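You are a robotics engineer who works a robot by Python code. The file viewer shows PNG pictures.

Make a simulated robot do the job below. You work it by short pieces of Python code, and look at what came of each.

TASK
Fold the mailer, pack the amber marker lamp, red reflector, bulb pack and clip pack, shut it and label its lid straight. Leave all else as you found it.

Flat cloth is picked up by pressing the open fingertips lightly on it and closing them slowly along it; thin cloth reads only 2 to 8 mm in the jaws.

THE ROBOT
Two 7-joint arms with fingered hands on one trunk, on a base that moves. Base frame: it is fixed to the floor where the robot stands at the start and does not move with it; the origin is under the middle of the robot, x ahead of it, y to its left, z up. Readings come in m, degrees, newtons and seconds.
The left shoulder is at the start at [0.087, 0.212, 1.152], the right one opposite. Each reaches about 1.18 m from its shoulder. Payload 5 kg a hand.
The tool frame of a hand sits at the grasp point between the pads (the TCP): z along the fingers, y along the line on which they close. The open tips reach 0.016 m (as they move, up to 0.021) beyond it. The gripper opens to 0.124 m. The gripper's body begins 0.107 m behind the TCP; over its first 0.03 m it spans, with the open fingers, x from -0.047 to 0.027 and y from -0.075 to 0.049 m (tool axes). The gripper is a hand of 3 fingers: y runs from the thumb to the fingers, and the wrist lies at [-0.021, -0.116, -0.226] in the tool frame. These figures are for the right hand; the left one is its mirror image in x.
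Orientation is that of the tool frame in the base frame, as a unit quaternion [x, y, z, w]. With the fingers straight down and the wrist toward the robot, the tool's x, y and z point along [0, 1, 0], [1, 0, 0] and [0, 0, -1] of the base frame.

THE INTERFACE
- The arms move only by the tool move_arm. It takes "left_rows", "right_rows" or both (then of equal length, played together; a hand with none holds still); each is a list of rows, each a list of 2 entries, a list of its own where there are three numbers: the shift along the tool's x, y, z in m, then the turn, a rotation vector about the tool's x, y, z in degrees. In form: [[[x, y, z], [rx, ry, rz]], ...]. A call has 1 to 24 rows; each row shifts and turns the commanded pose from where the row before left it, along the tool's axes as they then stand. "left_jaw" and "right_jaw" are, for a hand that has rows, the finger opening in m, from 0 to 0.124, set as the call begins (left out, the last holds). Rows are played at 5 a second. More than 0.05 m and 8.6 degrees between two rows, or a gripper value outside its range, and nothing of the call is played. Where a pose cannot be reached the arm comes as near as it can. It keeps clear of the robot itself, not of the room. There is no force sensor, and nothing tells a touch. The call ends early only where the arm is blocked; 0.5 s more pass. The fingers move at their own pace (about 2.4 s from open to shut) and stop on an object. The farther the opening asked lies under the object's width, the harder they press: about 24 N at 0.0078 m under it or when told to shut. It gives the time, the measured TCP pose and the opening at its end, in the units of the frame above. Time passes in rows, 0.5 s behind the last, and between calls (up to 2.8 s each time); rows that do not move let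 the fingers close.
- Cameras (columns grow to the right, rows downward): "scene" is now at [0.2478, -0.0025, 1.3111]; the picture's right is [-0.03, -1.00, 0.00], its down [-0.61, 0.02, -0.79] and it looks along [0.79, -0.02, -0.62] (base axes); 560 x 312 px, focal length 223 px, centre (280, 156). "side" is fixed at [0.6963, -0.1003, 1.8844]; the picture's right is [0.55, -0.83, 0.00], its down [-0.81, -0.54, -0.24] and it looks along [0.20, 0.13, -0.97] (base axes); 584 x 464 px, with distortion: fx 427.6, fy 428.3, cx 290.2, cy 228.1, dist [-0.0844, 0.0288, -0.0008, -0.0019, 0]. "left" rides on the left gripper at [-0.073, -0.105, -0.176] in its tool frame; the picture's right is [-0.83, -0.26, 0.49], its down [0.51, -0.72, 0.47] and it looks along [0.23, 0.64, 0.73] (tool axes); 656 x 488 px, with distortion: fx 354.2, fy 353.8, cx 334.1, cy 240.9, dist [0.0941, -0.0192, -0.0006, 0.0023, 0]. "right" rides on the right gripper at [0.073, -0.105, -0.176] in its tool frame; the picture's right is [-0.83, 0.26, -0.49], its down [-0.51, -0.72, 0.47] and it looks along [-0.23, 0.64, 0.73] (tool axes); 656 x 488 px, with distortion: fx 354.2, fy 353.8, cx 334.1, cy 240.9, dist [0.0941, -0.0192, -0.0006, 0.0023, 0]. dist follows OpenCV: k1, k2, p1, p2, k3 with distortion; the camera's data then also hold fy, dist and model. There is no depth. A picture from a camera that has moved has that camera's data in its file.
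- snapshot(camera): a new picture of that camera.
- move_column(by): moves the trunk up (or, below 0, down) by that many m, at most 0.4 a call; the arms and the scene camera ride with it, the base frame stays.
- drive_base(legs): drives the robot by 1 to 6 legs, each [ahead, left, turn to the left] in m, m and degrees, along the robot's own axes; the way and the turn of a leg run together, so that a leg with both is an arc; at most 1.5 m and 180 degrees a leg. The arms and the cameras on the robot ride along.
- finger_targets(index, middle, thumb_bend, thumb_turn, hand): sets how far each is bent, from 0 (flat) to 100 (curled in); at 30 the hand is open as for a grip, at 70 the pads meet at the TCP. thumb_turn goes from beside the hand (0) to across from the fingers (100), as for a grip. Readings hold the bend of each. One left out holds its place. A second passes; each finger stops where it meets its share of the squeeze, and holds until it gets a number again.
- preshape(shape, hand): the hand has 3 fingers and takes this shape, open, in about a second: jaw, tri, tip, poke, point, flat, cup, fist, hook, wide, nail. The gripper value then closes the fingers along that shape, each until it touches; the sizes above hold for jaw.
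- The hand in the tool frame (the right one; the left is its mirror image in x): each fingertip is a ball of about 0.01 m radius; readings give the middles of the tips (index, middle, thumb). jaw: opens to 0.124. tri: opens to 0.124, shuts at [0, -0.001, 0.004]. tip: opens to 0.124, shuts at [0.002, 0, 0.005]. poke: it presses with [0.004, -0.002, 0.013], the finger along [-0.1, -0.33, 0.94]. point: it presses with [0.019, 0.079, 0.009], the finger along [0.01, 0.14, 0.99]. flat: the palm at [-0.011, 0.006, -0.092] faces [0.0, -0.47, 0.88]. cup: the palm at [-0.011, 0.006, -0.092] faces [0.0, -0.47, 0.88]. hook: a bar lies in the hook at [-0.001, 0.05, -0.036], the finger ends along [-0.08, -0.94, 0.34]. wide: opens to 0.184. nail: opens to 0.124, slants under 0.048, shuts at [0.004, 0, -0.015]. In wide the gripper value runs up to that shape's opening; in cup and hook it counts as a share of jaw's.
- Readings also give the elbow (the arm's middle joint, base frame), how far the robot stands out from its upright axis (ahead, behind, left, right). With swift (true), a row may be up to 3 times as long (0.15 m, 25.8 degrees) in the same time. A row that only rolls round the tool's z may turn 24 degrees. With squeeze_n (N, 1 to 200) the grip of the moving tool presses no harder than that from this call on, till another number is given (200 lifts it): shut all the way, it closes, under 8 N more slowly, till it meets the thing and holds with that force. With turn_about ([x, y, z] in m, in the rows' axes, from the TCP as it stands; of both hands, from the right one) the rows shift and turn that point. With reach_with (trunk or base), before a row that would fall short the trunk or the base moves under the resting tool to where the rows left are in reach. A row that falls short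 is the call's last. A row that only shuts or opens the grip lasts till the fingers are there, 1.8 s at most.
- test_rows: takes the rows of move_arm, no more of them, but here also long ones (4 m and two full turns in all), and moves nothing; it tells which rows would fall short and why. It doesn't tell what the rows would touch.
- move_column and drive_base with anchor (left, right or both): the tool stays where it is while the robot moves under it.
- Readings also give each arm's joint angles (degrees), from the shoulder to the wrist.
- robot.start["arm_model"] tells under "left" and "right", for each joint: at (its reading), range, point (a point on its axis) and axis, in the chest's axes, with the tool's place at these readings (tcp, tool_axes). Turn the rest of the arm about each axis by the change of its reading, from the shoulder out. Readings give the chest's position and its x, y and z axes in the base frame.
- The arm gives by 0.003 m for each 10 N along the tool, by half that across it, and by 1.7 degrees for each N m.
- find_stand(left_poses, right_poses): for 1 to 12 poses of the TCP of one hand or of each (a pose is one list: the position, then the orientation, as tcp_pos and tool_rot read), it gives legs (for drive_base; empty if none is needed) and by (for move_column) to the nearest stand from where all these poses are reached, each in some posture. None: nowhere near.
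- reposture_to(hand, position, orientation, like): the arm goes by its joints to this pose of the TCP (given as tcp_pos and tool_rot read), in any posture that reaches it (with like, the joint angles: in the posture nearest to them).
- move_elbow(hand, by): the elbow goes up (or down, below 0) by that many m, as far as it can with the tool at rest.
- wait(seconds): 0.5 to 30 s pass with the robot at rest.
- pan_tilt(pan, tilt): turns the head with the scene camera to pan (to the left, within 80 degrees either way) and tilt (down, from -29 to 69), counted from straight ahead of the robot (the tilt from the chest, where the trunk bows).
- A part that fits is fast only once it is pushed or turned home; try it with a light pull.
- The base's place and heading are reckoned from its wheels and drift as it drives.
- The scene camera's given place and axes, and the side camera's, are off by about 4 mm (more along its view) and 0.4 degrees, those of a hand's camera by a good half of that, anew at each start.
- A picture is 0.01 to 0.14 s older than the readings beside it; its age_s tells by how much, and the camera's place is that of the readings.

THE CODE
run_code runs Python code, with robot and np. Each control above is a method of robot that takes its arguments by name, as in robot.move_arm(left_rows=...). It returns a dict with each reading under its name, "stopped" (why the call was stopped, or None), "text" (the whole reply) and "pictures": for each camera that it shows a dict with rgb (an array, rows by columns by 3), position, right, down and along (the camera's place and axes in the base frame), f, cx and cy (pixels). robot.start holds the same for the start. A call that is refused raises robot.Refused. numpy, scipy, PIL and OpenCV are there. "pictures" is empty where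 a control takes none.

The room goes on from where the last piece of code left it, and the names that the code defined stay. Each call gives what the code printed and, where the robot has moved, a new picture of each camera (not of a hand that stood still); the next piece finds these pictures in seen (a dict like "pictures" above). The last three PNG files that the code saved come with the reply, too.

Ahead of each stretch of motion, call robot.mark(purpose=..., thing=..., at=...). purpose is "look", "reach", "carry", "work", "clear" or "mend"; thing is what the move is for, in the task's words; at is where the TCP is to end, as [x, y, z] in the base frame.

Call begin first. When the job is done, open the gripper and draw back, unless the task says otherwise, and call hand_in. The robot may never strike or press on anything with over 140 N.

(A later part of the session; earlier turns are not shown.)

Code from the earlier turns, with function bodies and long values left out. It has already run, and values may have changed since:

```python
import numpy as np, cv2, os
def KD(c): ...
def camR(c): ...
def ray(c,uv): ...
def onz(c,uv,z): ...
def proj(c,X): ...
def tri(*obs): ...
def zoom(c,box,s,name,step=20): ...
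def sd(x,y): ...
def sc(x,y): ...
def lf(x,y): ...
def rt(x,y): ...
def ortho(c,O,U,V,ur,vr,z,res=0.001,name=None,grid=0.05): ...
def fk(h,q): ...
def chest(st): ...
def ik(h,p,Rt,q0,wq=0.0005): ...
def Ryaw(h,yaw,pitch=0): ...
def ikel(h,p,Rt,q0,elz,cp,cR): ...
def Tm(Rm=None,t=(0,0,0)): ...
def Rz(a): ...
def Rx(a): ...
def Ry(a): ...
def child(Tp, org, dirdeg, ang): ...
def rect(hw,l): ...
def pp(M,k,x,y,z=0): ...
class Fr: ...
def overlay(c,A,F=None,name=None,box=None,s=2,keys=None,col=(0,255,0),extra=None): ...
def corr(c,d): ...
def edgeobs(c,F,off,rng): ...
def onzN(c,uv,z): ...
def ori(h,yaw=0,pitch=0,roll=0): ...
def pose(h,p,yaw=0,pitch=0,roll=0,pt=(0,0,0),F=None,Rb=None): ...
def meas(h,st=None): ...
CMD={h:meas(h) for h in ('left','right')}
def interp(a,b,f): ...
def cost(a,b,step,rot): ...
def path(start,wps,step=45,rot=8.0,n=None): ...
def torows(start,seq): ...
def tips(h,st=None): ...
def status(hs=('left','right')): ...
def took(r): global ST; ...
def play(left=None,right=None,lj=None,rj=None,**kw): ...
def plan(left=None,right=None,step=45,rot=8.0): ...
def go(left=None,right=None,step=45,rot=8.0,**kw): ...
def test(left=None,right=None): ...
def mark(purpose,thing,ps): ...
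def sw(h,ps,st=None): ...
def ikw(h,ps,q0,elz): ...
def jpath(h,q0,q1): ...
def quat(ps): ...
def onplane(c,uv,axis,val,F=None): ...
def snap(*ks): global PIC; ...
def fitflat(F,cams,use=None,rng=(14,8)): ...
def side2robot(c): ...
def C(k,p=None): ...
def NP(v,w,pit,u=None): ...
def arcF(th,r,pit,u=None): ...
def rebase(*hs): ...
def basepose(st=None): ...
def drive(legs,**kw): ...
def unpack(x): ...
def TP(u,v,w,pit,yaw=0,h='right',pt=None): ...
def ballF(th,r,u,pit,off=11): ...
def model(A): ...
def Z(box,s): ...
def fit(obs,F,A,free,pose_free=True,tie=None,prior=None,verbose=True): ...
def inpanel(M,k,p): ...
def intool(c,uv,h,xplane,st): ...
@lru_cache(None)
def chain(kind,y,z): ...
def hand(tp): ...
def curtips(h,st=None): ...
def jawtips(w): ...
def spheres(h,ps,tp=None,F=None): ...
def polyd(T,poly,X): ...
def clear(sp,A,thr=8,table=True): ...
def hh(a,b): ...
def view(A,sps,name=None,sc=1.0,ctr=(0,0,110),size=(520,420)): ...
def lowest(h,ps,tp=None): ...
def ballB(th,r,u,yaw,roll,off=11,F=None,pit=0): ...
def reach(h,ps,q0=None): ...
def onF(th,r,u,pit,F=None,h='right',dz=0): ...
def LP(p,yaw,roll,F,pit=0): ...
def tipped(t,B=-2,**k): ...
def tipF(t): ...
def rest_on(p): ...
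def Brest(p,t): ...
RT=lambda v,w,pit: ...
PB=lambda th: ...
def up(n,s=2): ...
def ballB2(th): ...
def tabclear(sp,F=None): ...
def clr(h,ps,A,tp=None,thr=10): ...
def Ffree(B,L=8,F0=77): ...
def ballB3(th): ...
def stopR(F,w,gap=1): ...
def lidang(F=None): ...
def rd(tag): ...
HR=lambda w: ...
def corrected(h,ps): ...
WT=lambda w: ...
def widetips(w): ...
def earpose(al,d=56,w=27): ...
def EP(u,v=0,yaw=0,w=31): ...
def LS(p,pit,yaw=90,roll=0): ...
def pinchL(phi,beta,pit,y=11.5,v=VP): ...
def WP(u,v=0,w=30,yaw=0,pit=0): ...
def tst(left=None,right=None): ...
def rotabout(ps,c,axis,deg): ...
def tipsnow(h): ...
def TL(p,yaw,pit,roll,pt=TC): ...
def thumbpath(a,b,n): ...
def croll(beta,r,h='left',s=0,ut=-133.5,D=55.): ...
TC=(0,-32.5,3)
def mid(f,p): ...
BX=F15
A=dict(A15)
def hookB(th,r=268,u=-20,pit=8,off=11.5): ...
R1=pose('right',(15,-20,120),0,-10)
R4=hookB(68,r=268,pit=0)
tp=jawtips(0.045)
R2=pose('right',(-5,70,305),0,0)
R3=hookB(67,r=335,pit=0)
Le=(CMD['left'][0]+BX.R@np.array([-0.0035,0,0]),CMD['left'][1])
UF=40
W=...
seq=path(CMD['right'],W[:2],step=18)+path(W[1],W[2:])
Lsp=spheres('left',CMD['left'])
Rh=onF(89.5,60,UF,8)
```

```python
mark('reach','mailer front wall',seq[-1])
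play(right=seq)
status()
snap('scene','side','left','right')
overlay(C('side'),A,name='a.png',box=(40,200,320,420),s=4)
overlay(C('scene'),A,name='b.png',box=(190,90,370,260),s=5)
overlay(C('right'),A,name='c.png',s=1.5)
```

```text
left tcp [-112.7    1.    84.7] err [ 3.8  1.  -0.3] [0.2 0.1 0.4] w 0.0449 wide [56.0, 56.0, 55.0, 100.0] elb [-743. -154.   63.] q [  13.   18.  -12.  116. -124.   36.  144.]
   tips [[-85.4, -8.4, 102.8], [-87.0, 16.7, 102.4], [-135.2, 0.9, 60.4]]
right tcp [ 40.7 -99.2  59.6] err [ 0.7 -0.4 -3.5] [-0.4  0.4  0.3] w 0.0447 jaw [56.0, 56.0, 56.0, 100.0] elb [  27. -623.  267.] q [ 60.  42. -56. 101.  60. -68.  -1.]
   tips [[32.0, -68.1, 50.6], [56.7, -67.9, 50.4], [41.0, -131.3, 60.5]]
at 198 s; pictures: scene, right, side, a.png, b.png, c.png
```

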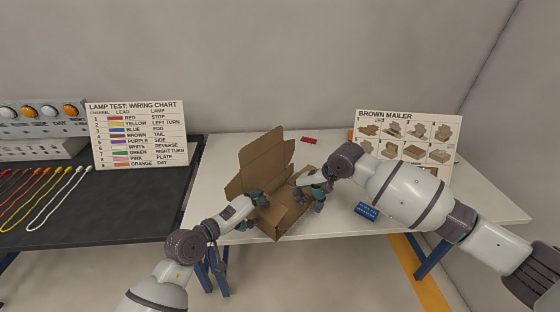

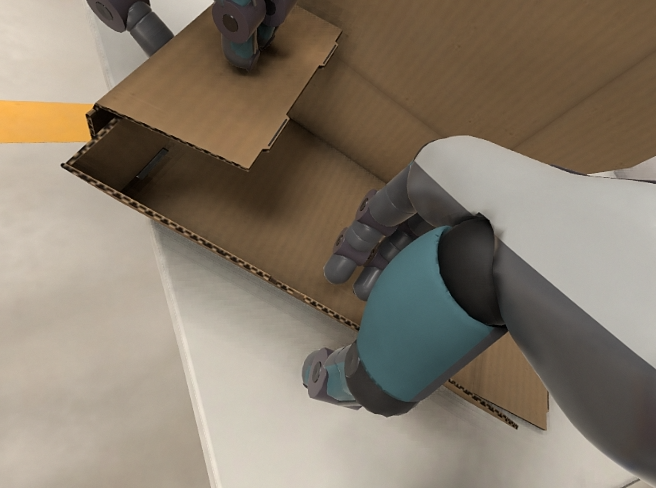

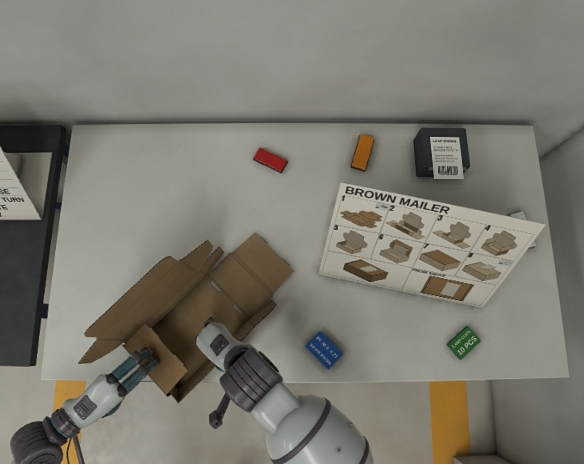

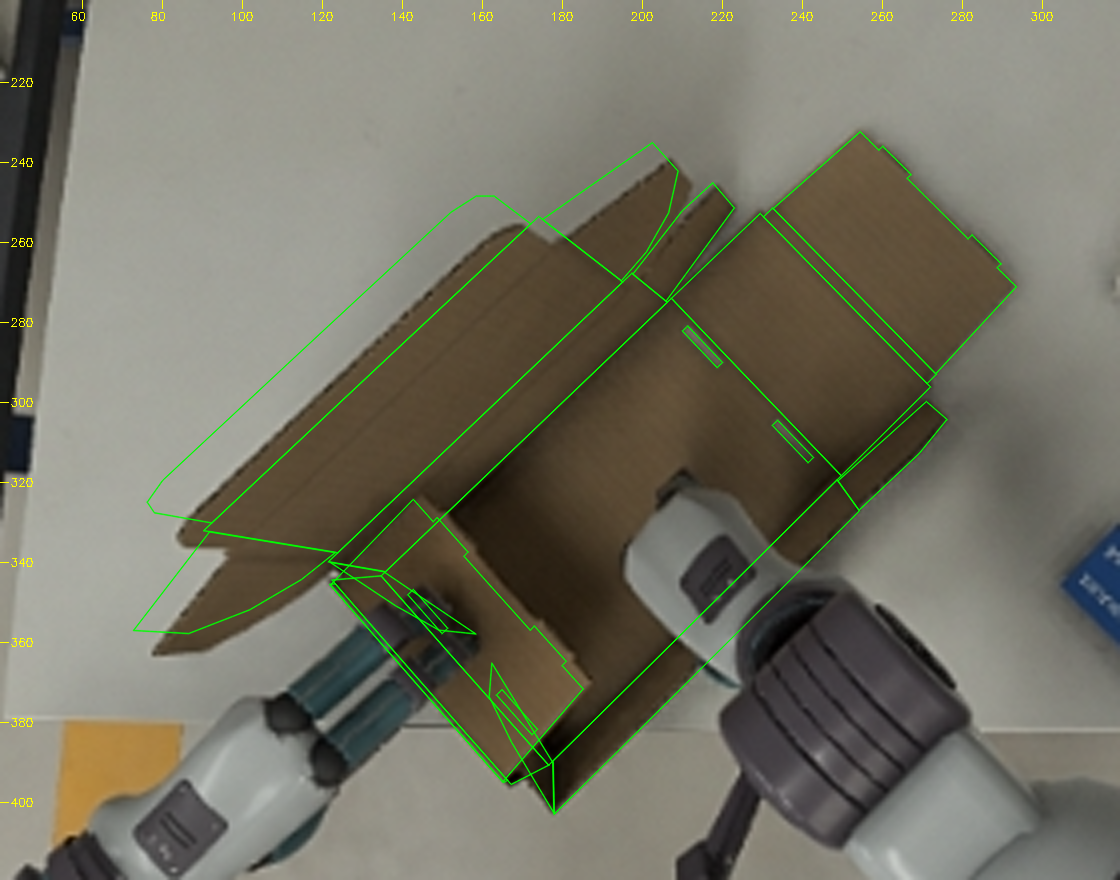

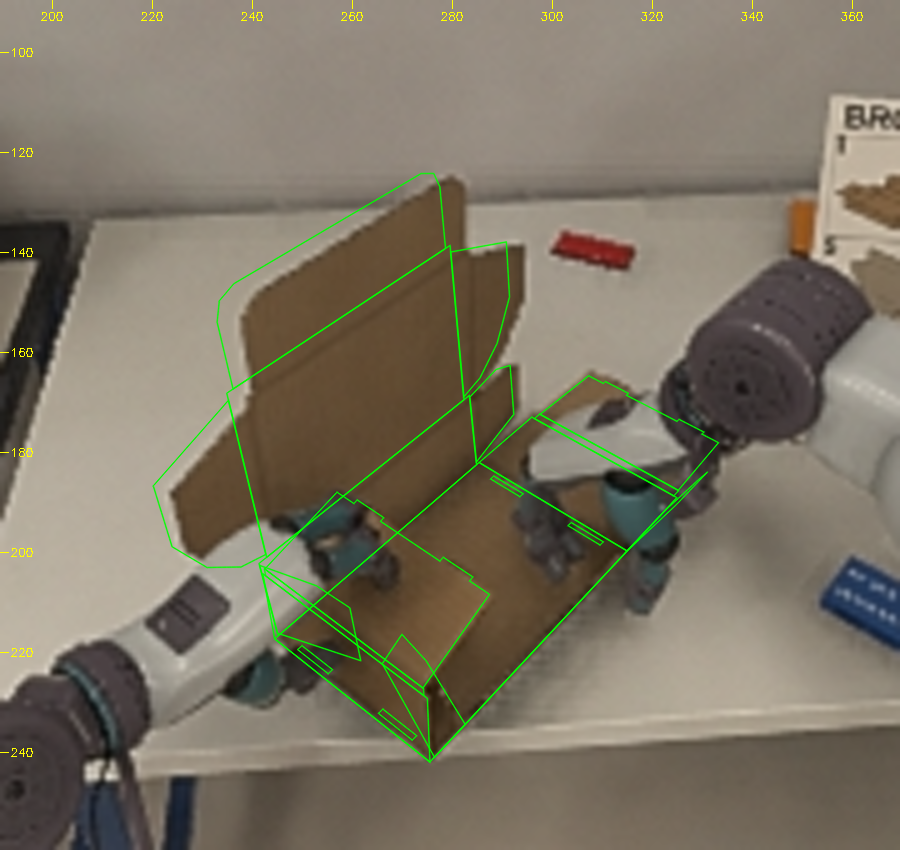

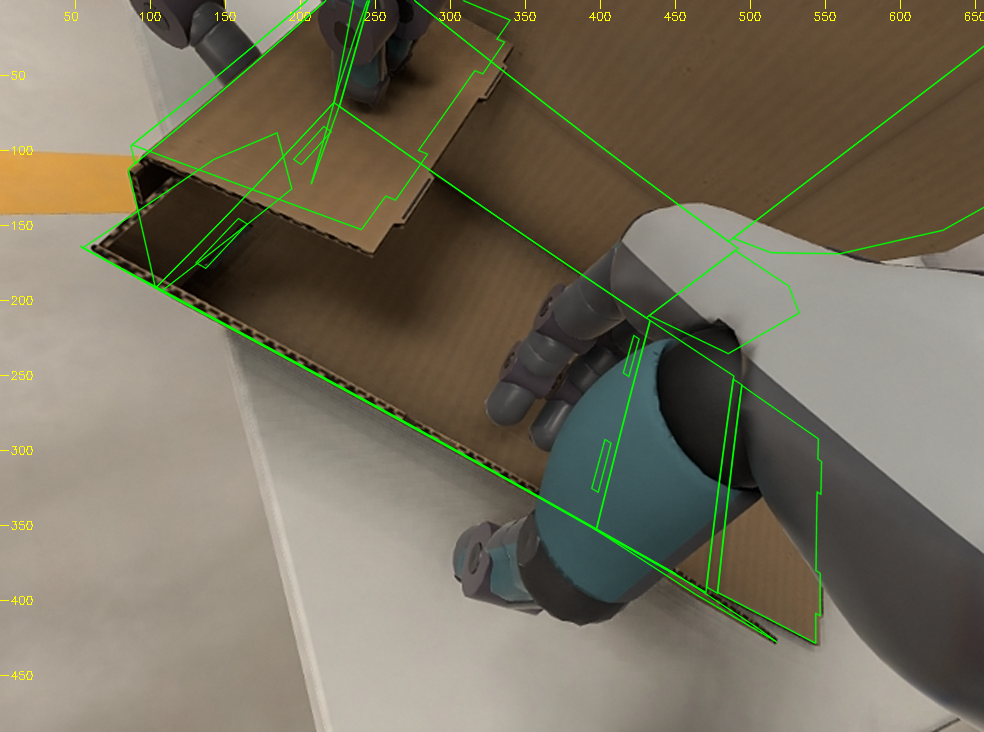

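```python
seq=[onF(t,60,UF,-8+(t-68)*0.75,dz=3) for t in (73,78,83,87,89.5)]
mark('work','mailer front wall',seq[-1])
play(right=[CMD['right']],rj=0.0,squeeze_n=15)
status(('right',))
play(right=seq)
status()
snap('scene','side','left','right')
A.update(B=87.5,F=89,eFL=90,eBL=90,oL=91,iL=74)
overlay(C('side'),A,name='a.png',box=(100,280,260,420),s=6)
overlay(C('left'),A,name='b.png',s=1.5)
overlay(C('right'),A,name='c.png',s=1.5)
```

```text
right tcp [ 39.8 -98.2  59.2] err [-0.2  0.7 -3.9] [-0.1  0.3  0.4] w 0.0044 jaw [70.0, 70.0, 68.0, 100.0] elb [  26. -622.  270.] q [ 60.  42. -56. 101.  60. -68.  -1.]
   tips [[30.9, -89.0, 52.6], [55.9, -88.4, 53.8], [40.1, -108.9, 57.9]]
left tcp [-112.8    0.9   84.2] err [ 3.7  0.9 -0.8] [ 0.1 -0.   0.3] w 0.0457 wide [56.0, 56.0, 55.0, 100.0] elb [-743. -156.   62.] q [  13.   18.  -12.  116. -124.   36.  144.]
   tips [[-85.5, -8.5, 102.4], [-87.1, 17.1, 102.5], [-135.2, 0.8, 59.8]]
right tcp [ 40.2 -78.2  61.9] err [ 0.2 -0.1 -4.6] [-0.4  0.   0.4] w 0.003 jaw [70.0, 70.0, 68.0, 100.0] elb [  12. -664.  248.] q [ 53.  44. -51. 104.  59. -51.  -4.]
   tips [[31.0, -69.9, 57.8], [54.6, -68.5, 59.0], [39.9, -86.5, 57.9]]
at 201 s; pictures: scene, right, side, a.png, b.png, c.png
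```

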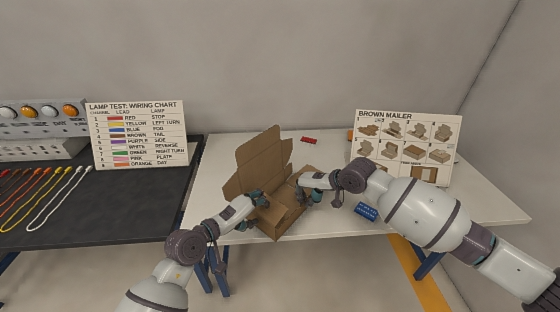

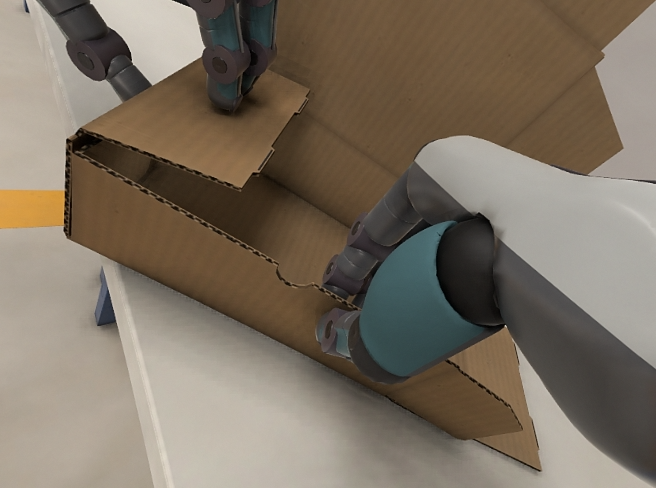

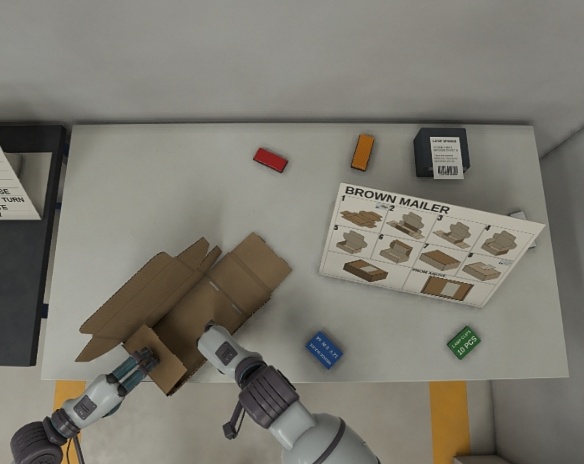

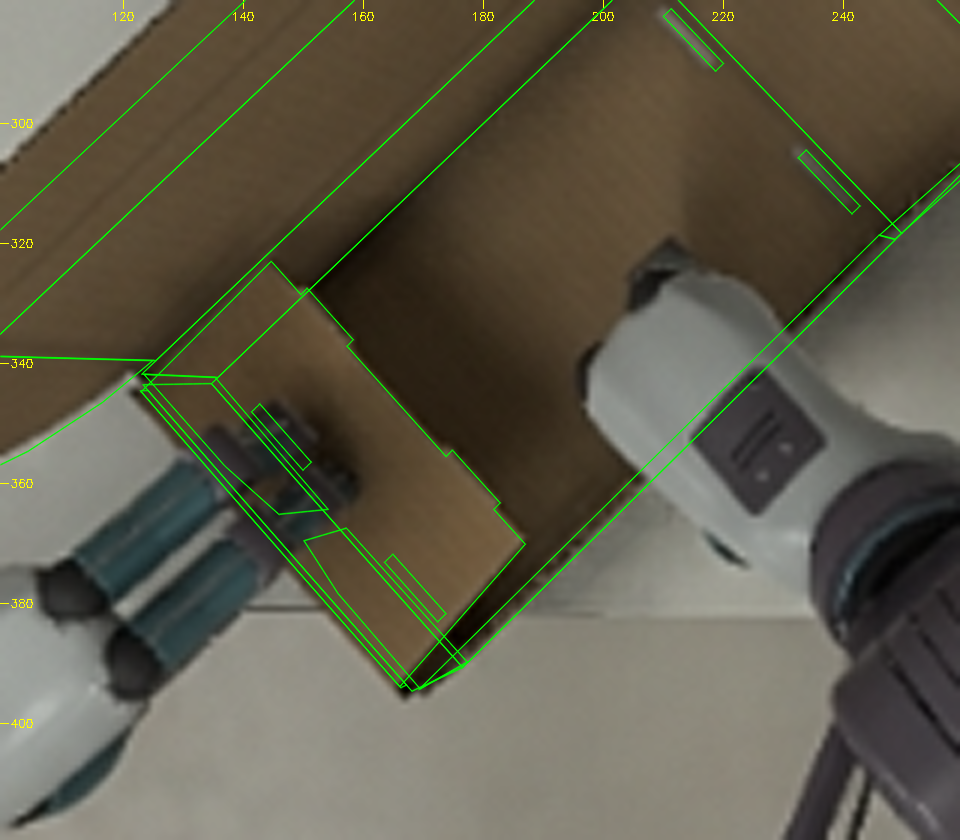

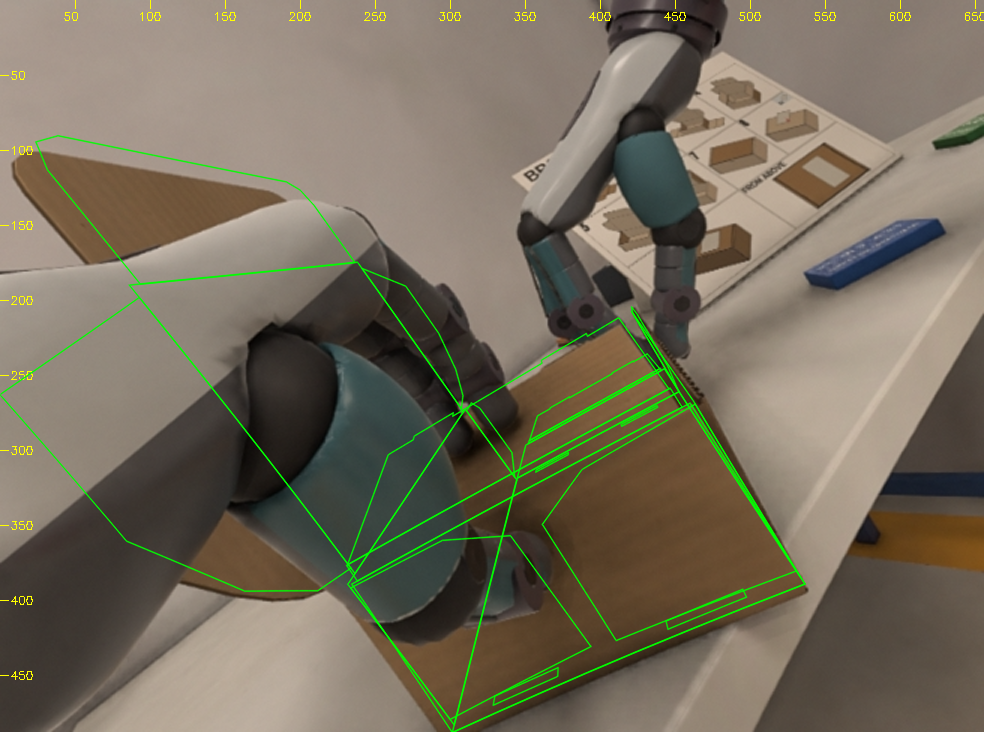

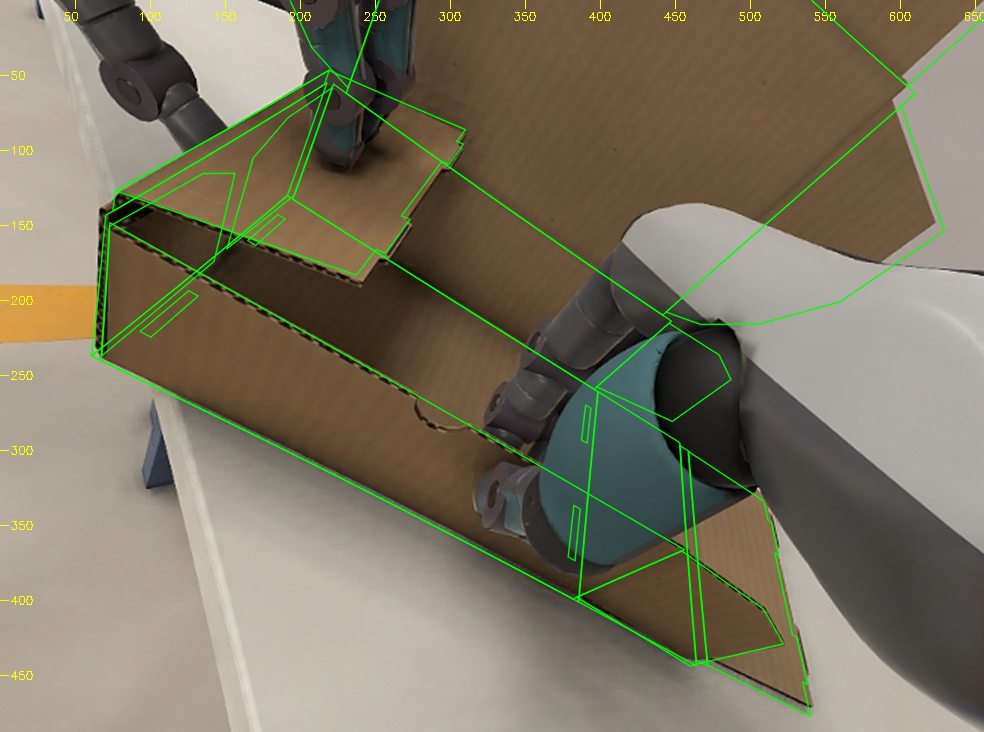

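```python
zoom(C('right'),(40,70,320,260),4,'a.png')
zoom(C('left'),(380,190,580,420),4,'b.png')
zoom(C('side'),(60,220,310,410),4,'c.png')
```

```text
at 201 s; pictures: a.png, b.png, c.png
```

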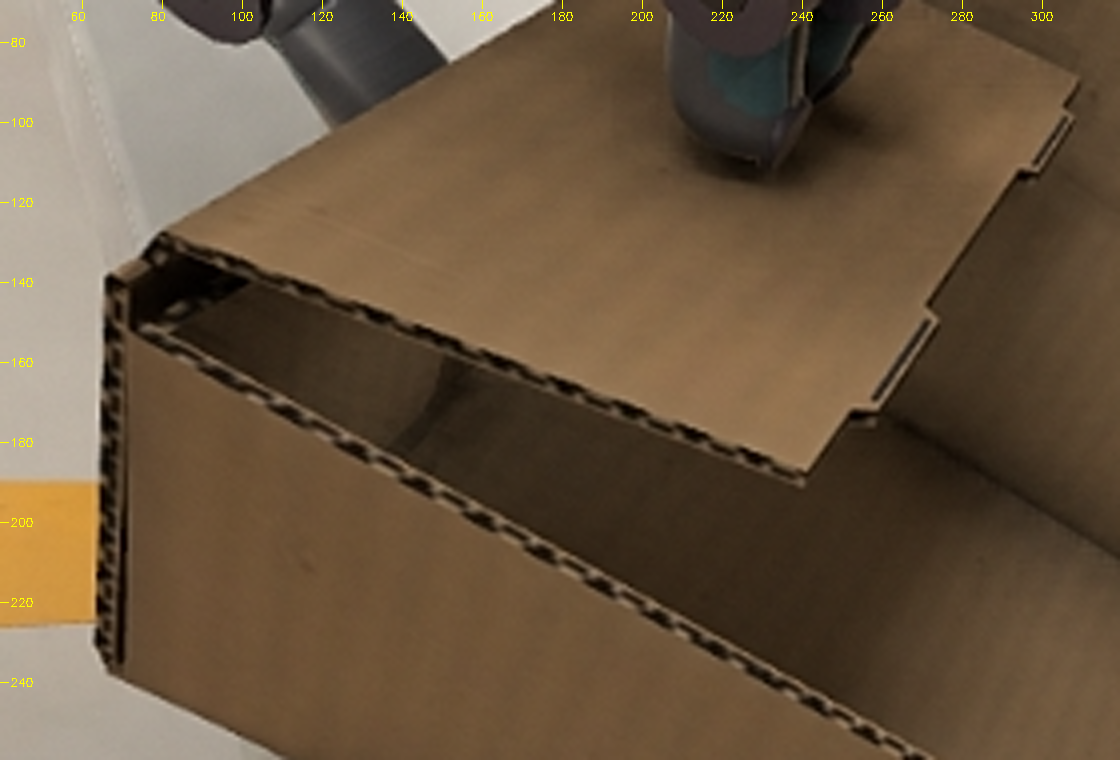

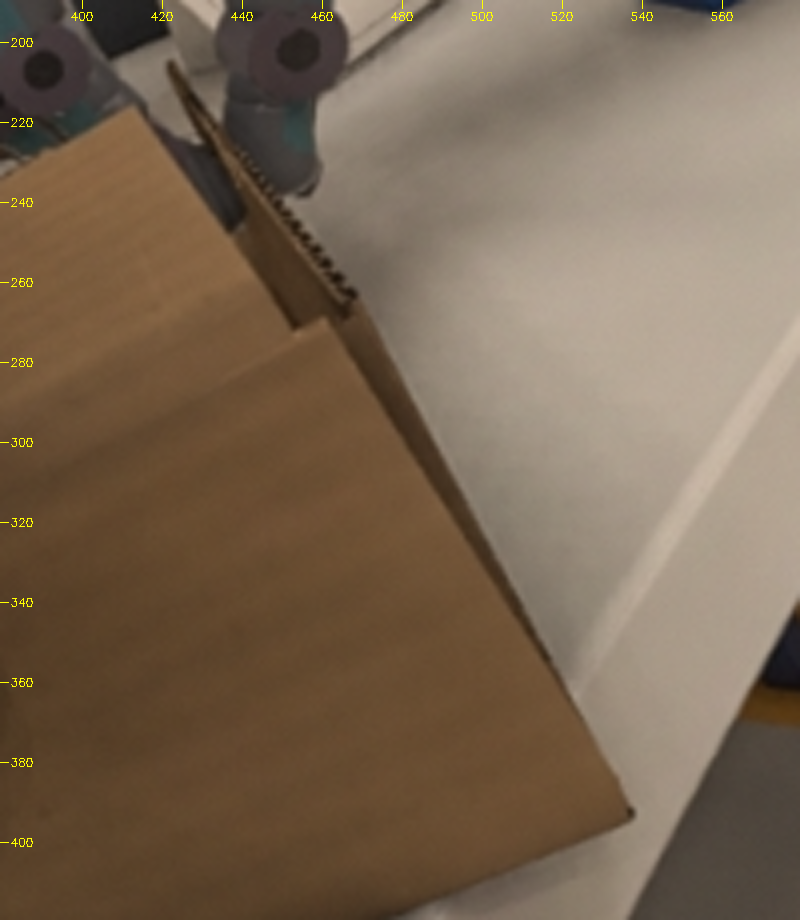

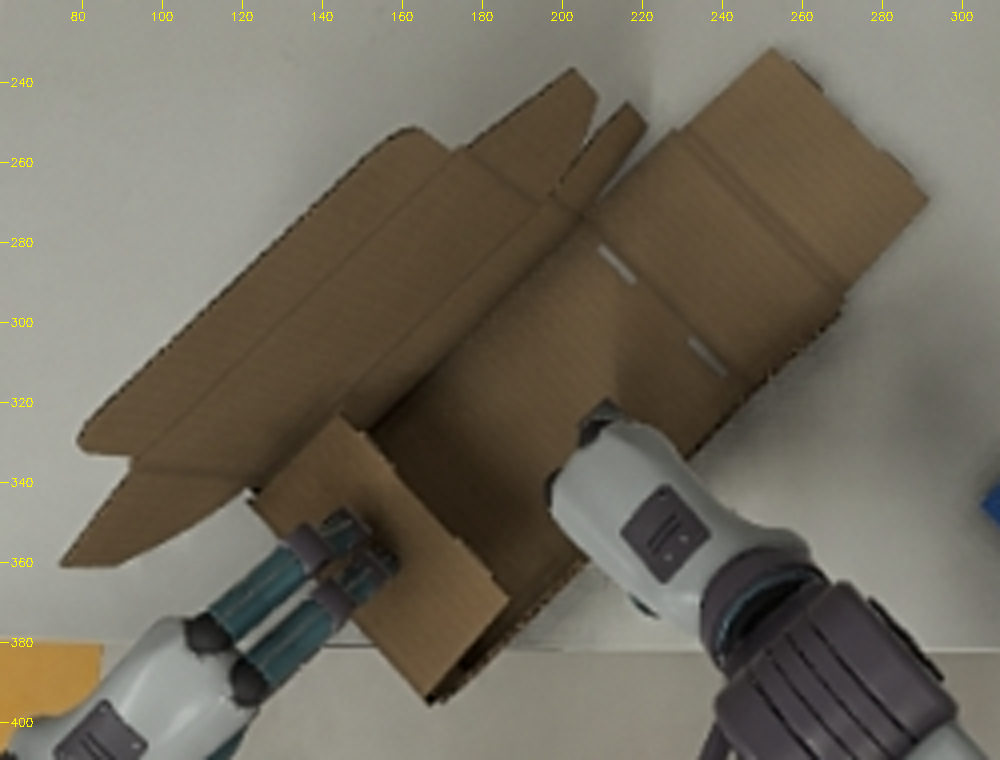

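```python
cr,cl,cs=C('right'),C('left'),C('side')
obs=[(cr,(240,188),'iL',(-70.5,73.7)),(cr,(309,88),'iL',(70.5,73.7)),(cr,(68,138),'oL',(-77,76.5)),(cr,(65,233),'oL',(-77,0)),(cr,(73,151),'F',(117.5,76)),(cr,(69,238),'F',(117.5,0)),(cr,(80,129),'iL',(-73.5,0)),
(cl,(460,270),'oL',(-77,76.5)),(cl,(537,393),'oL',(-77,0)),(cl,(468,264),'F',(117.5,76)),(cl,(413,216),'iL',(-70.5,73.7)),
(cs,(252.5,231.5),'iR',(-70.5,73.7)),(cs,(291.5,269),'iR',(70.5,73.7)),(cs,(203,236.5),'dR',(-119,66.7)),(cs,(75,361),'dL',(119,66.7)),(cs,(213.7,285.7),'base',(114.2,41)),(cs,(236.5,309),'base',(114.2,-41)),(cs,(216,245),'eBR',(-59,72))]
F16,A16=fit(obs,BX,A,['F','B','L','oL','sL','iL','eBR'])
F16b,A16b=fit(obs[:7],BX,A,['F','oL','sL','iL'])
F16c,A16c=fit(obs[7:11],F16,A16,['F','oL'],pose_free=True)
```

```text
dpose [-0.5  2.5  0.7] {'F': 86.4, 'B': 89.8, 'L': -5.8, 'oL': 89.2, 'sL': 25.3, 'iL': 52.7, 'eBR': -14.2} res [0.3 0.6 0.9 1.9 1.6 0.5 0.6 0.8 2.8 1.2 0.7 0.4 0.5 0.4 0.4 0.5 0.4 0. ]
dpose [0.1 2.9 0.6] {'F': 86.8, 'oL': 88.8, 'sL': 26.9, 'iL': 51.6} res [0.5 0.5 0.4 1.3 0.5 0.7 1.1]
dpose [-2.6 -1.1 -0.3] {'F': 86.2, 'oL': 89.6} res [0.5 0.6 0.4 0.3]
at 201 s; pictures: none, as the robot has not moved
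```

```python
BXold=BX
offL=np.array([3.7,0.9,-0.5])
def rollp(beta,s,r=37,ut=-135.,D=65.):
    b=np.radians(beta); ih=np.array([-122+8*np.sin(np.radians(s)),75.5+8*np.cos(np.radians(s))])
    Pf=ih+r*np.array([np.sin(b),np.cos(b)])+11.5*np.array([-np.cos(b),np.sin(b)])
    du=Pf[0]-ut; dw=np.sqrt(D*D-du*du); pit=np.degrees(np.arctan2(dw,du))+1
    return TL((ut-offL[0],0,Pf[1]-dw-offL[2]),90,pit,0),(round(Pf[1]-dw,1),round(pit,1),Pf.round(1))
p0,i0=rollp(77,25); print(i0,BX.b(p0[0]),BX.b(CMD['left'][0]))
st=[(84,30),(91,35),(98,40),(105,45),(112,50),(120,55)]
seqL=[rollp(*a)[0] for a in st]; print([rollp(*a)[1] for a in st])
Rn=(CMD['right'][0]+BX.R@np.array([0,0.0025,-0.0007]),CMD['right'][1])
print(tst(left=seqL))
mark('work','mailer left inner wall',seqL[-1])
play(left=seqL,right=[Rn]*len(seqL))
status()
snap('scene','side','left','right')
zoom(C('right'),(20,20,340,270),3.5,'a.png')
zoom(C('left'),(200,150,600,488),2.5,'b.png')
zoom(C('side'),(60,220,310,410),4,'c.png')
```

```text
(np.float64(60.6), np.float64(40.9), array([-85.2, 102.3])) [-119.888     0.       81.3427] [-116.5082    0.       85.0105]
[(np.float64(59.5), np.float64(37.0), array([-82.4,  97.7])), (np.float64(57.9), np.float64(33.6), array([-80.2,  92.9])), (np.float64(55.5), np.float64(30.8), array([-78.6,  87.9])), (np.float64(52.1), np.float64(29.0), array([-77.6,  82.7])), (np.float64(47.6), np.float64(28.3), array([-77.3,  77.4])), (np.float64(40.9), np.float64(29.1), array([-77.7,  71.5]))]
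every row is in reach
left tcp [-113.     1.3   57.8] err [3.1 1.3 0.4] [ 0.1 -0.3  0.4] w 0.0452 wide [56.0, 56.0, 55.0, 100.0] elb [-697. -169.   53.] q [  16.   13.  -10.  116. -136.   53.  151.]
   tips [[-82.3, -8.0, 69.4], [-83.2, 16.4, 68.8], [-140.3, 1.2, 39.1]]
right tcp [ 39.  -76.7  61.5] err [-1.  -1.1 -4.3] [-0.4  0.   0.4] w 0.003 jaw [70.0, 70.0, 68.0, 100.0] elb [  11. -660.  245.] q [ 54.  44. -51. 104.  59. -51.  -4.]
   tips [[29.8, -68.4, 57.4], [53.4, -67.0, 58.6], [38.7, -85.0, 57.5]]
at 203 s; pictures: scene, left, side, a.png, b.png, c.png
```

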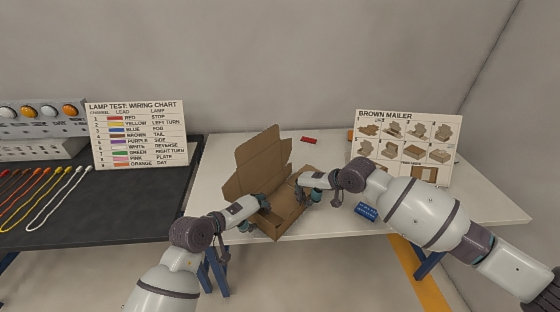

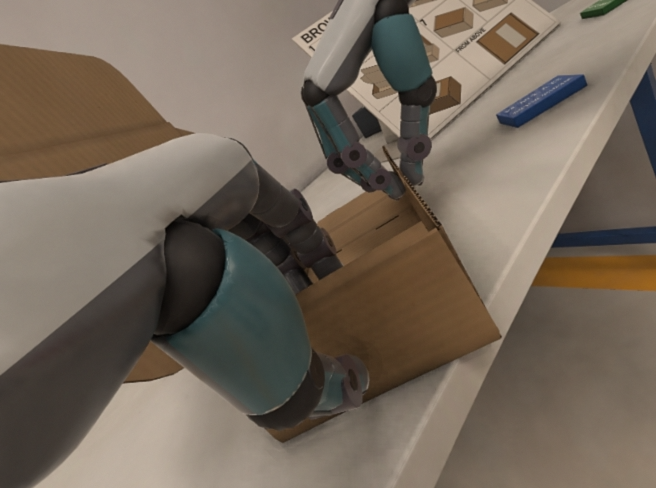

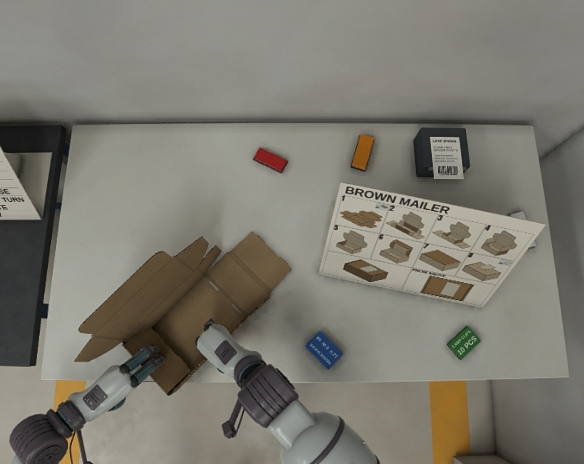

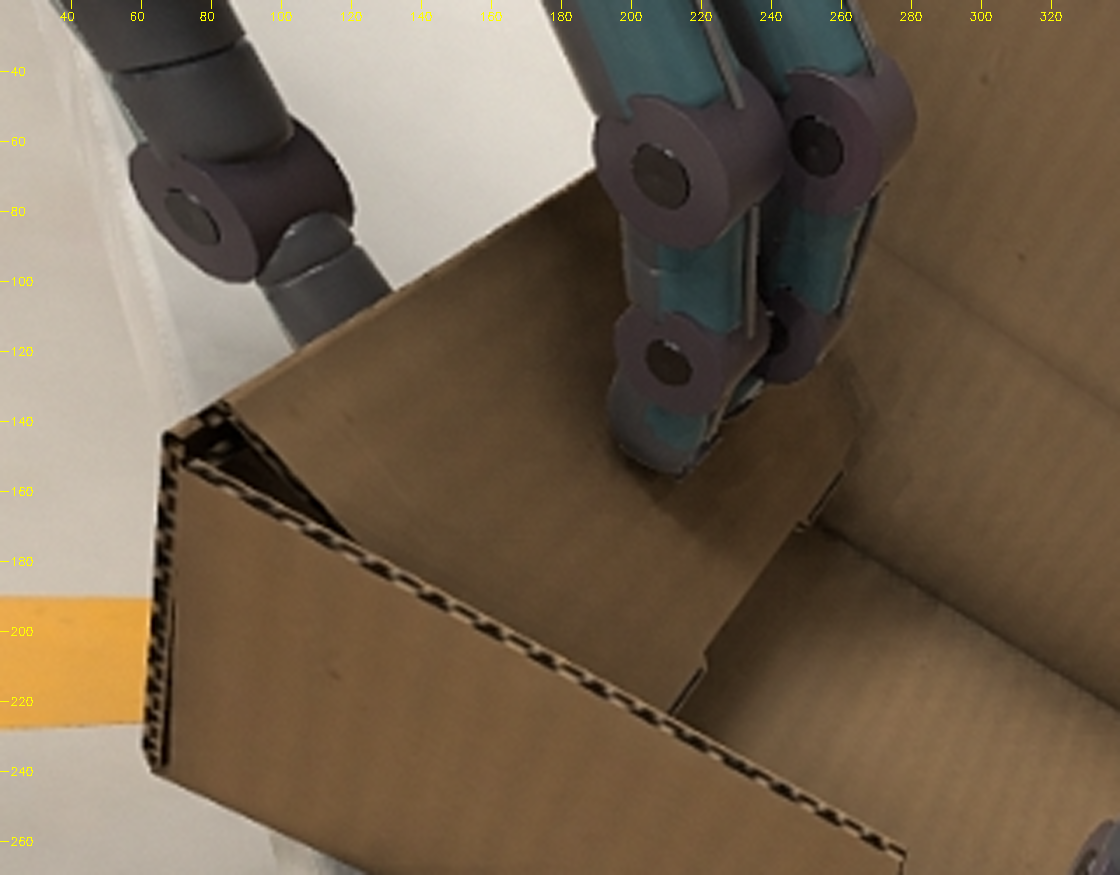

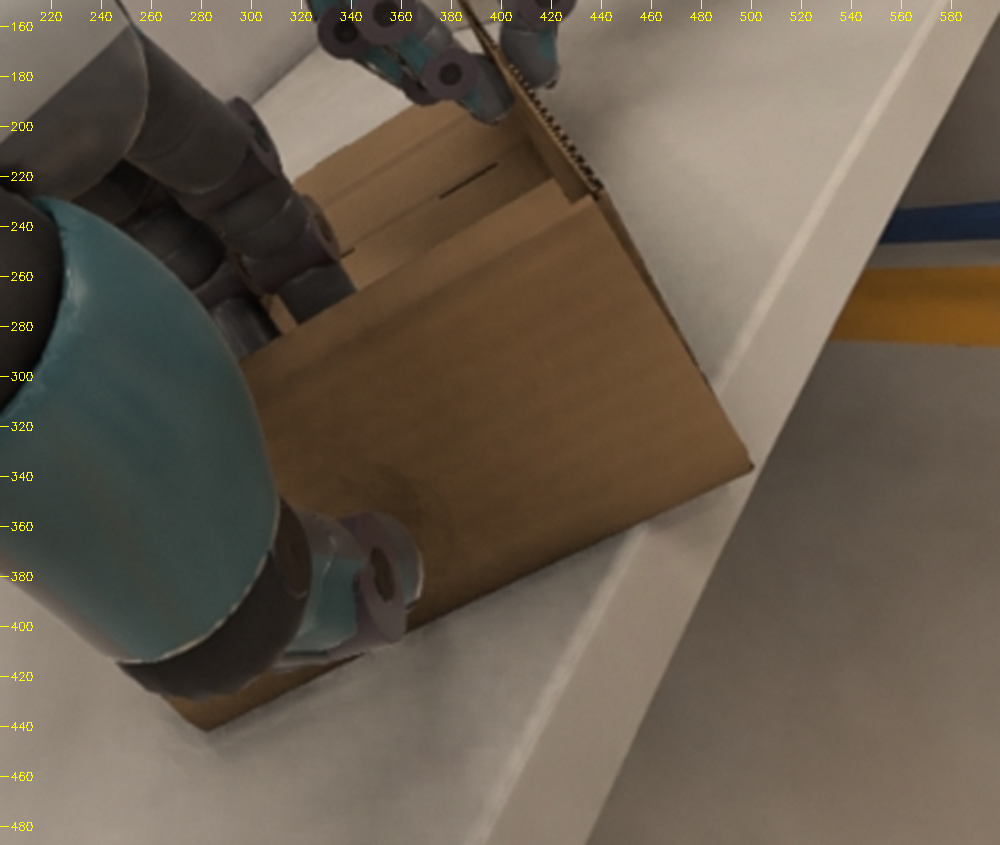

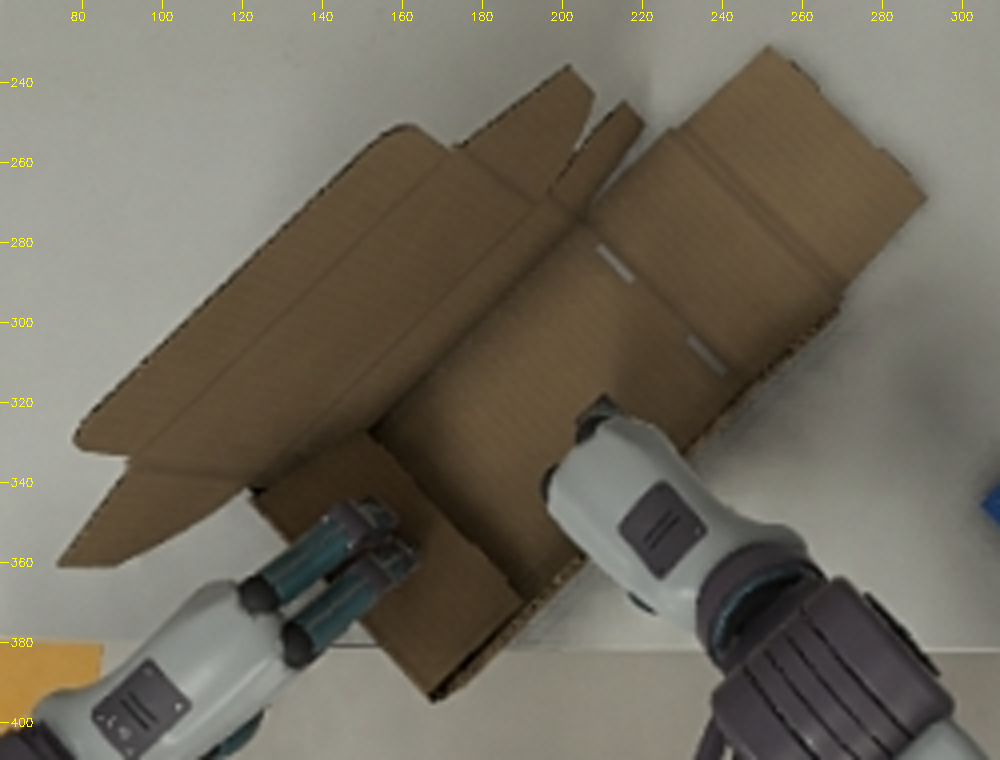

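```python
def TL(p,yaw,pit,roll=0,pt=None): return pose('left',p,yaw,pit,roll,pt=TC if pt is None else pt)
P1=TL((-135.3-3.0,0,40),90,20); P2=TL((-135.3-2.8,0,41),90,11)
seqL=path(CMD['left'],[P1,P2],rot=5)
print(len(seqL),tst(left=seqL))
play(left=seqL)
status(('left',))
snap('right','left')
zoom(C('right'),(20,20,340,270),3.5,'a.png')
```

```text
4 every row is in reach
left tcp [-105.1    0.6   50.1] err [ 1.7  0.6 -0. ] [-0.  -0.   0.2] w 0.0438 wide [56.0, 55.0, 55.0, 100.0] elb [-631. -129.   63.] q [  25.   12.  -15.  114. -148.   74.  162.]
   tips [[-72.3, -8.8, 51.5], [-73.2, 15.2, 50.5], [-137.0, 0.5, 41.0]]
at 204 s; pictures: scene, left, side, a.png
```

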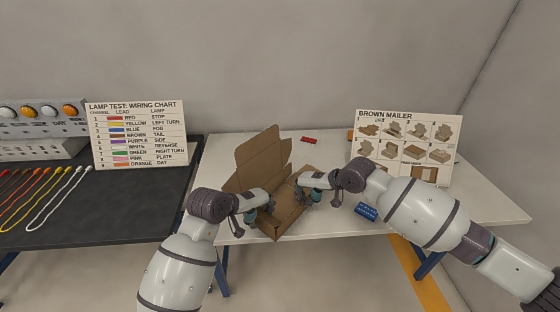

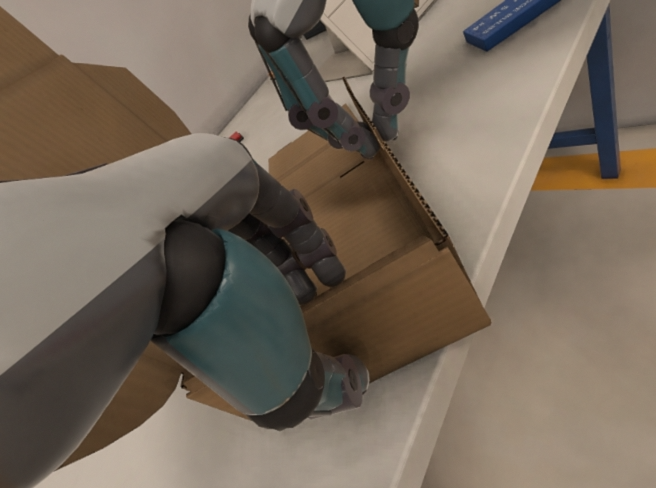

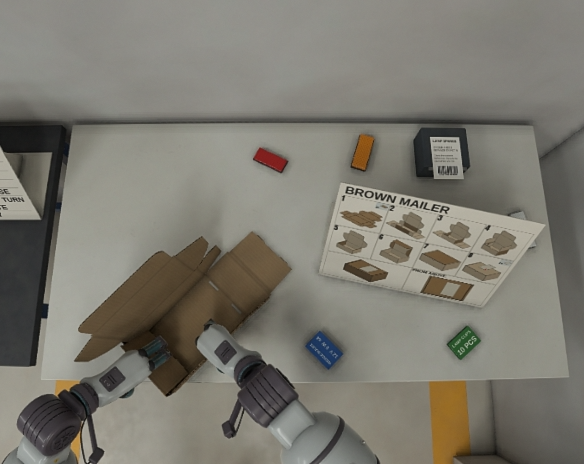

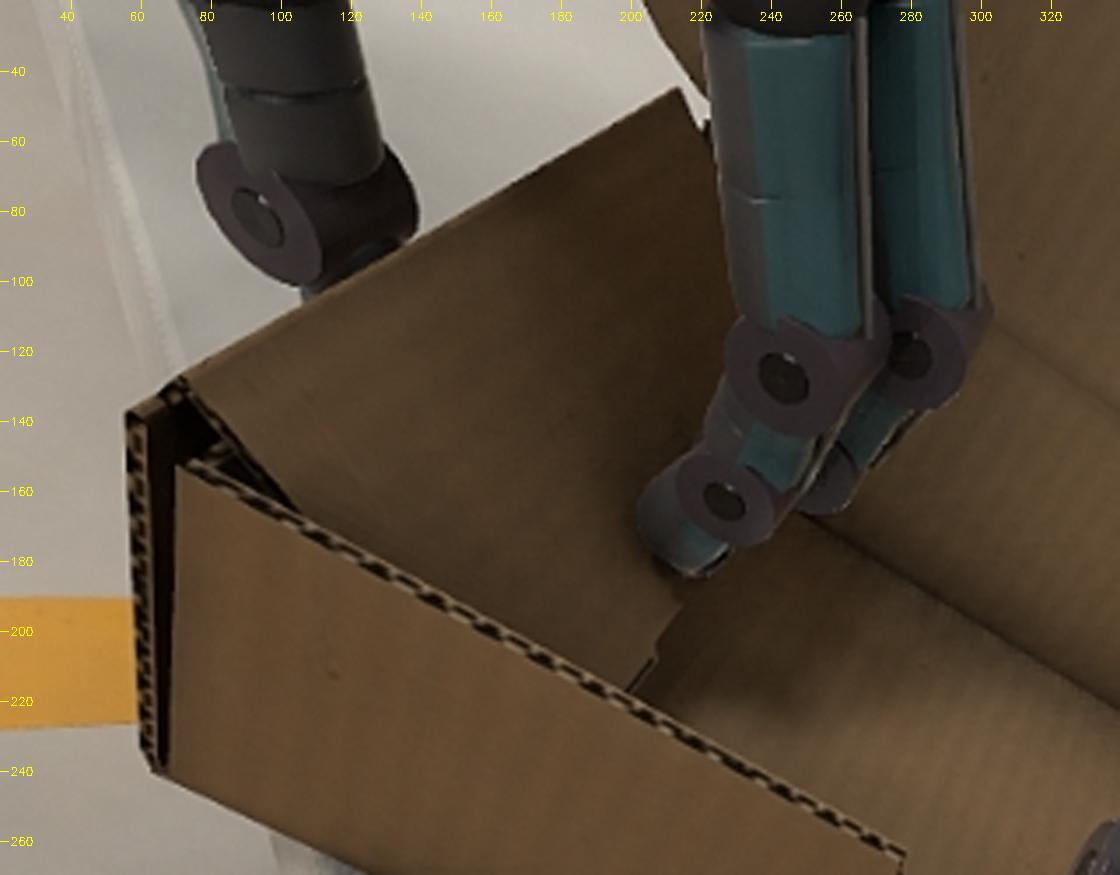

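```python
P3=(CMD['left'][0]+BX.R@np.array([0.003,0,0]),CMD['left'][1])
play(left=[P3],squeeze_n=16)
r=took(robot.finger_targets(hand='left',index=82,middle=82))
status()
snap('right','left','side','scene')
zoom(C('right'),(20,20,340,270),3.5,'a.png')
zoom(C('left'),(200,100,600,450),2.5,'b.png')
zoom(C('side'),(60,220,310,410),4,'c.png')
```

```text
left tcp [-101.4    1.    48.6] err [ 2.3  1.  -1.5] [-0.  -0.   0.2] w 0.0476 fingers [57.0, 57.0, 56.0, 100.0] elb [-629. -132.   61.] q [  26.   12.  -15.  113. -149.   74.  162.]
   tips [[-71.7, -8.9, 48.4], [-72.2, 18.1, 48.6], [-132.4, 0.9, 38.0]]
right tcp [ 38.6 -76.6  61.5] err [-1.4 -0.9 -4.3] [-0.4  0.   0.4] w 0.0029 jaw [71.0, 70.0, 69.0, 100.0] elb [  11. -660.  245.] q [ 54.  44. -51. 104.  59. -51.  -4.]
   tips [[30.6, -68.3, 59.7], [53.7, -67.5, 58.6], [38.4, -84.8, 57.5]]
at 206 s; pictures: scene, left, side, a.png, b.png, c.png
```

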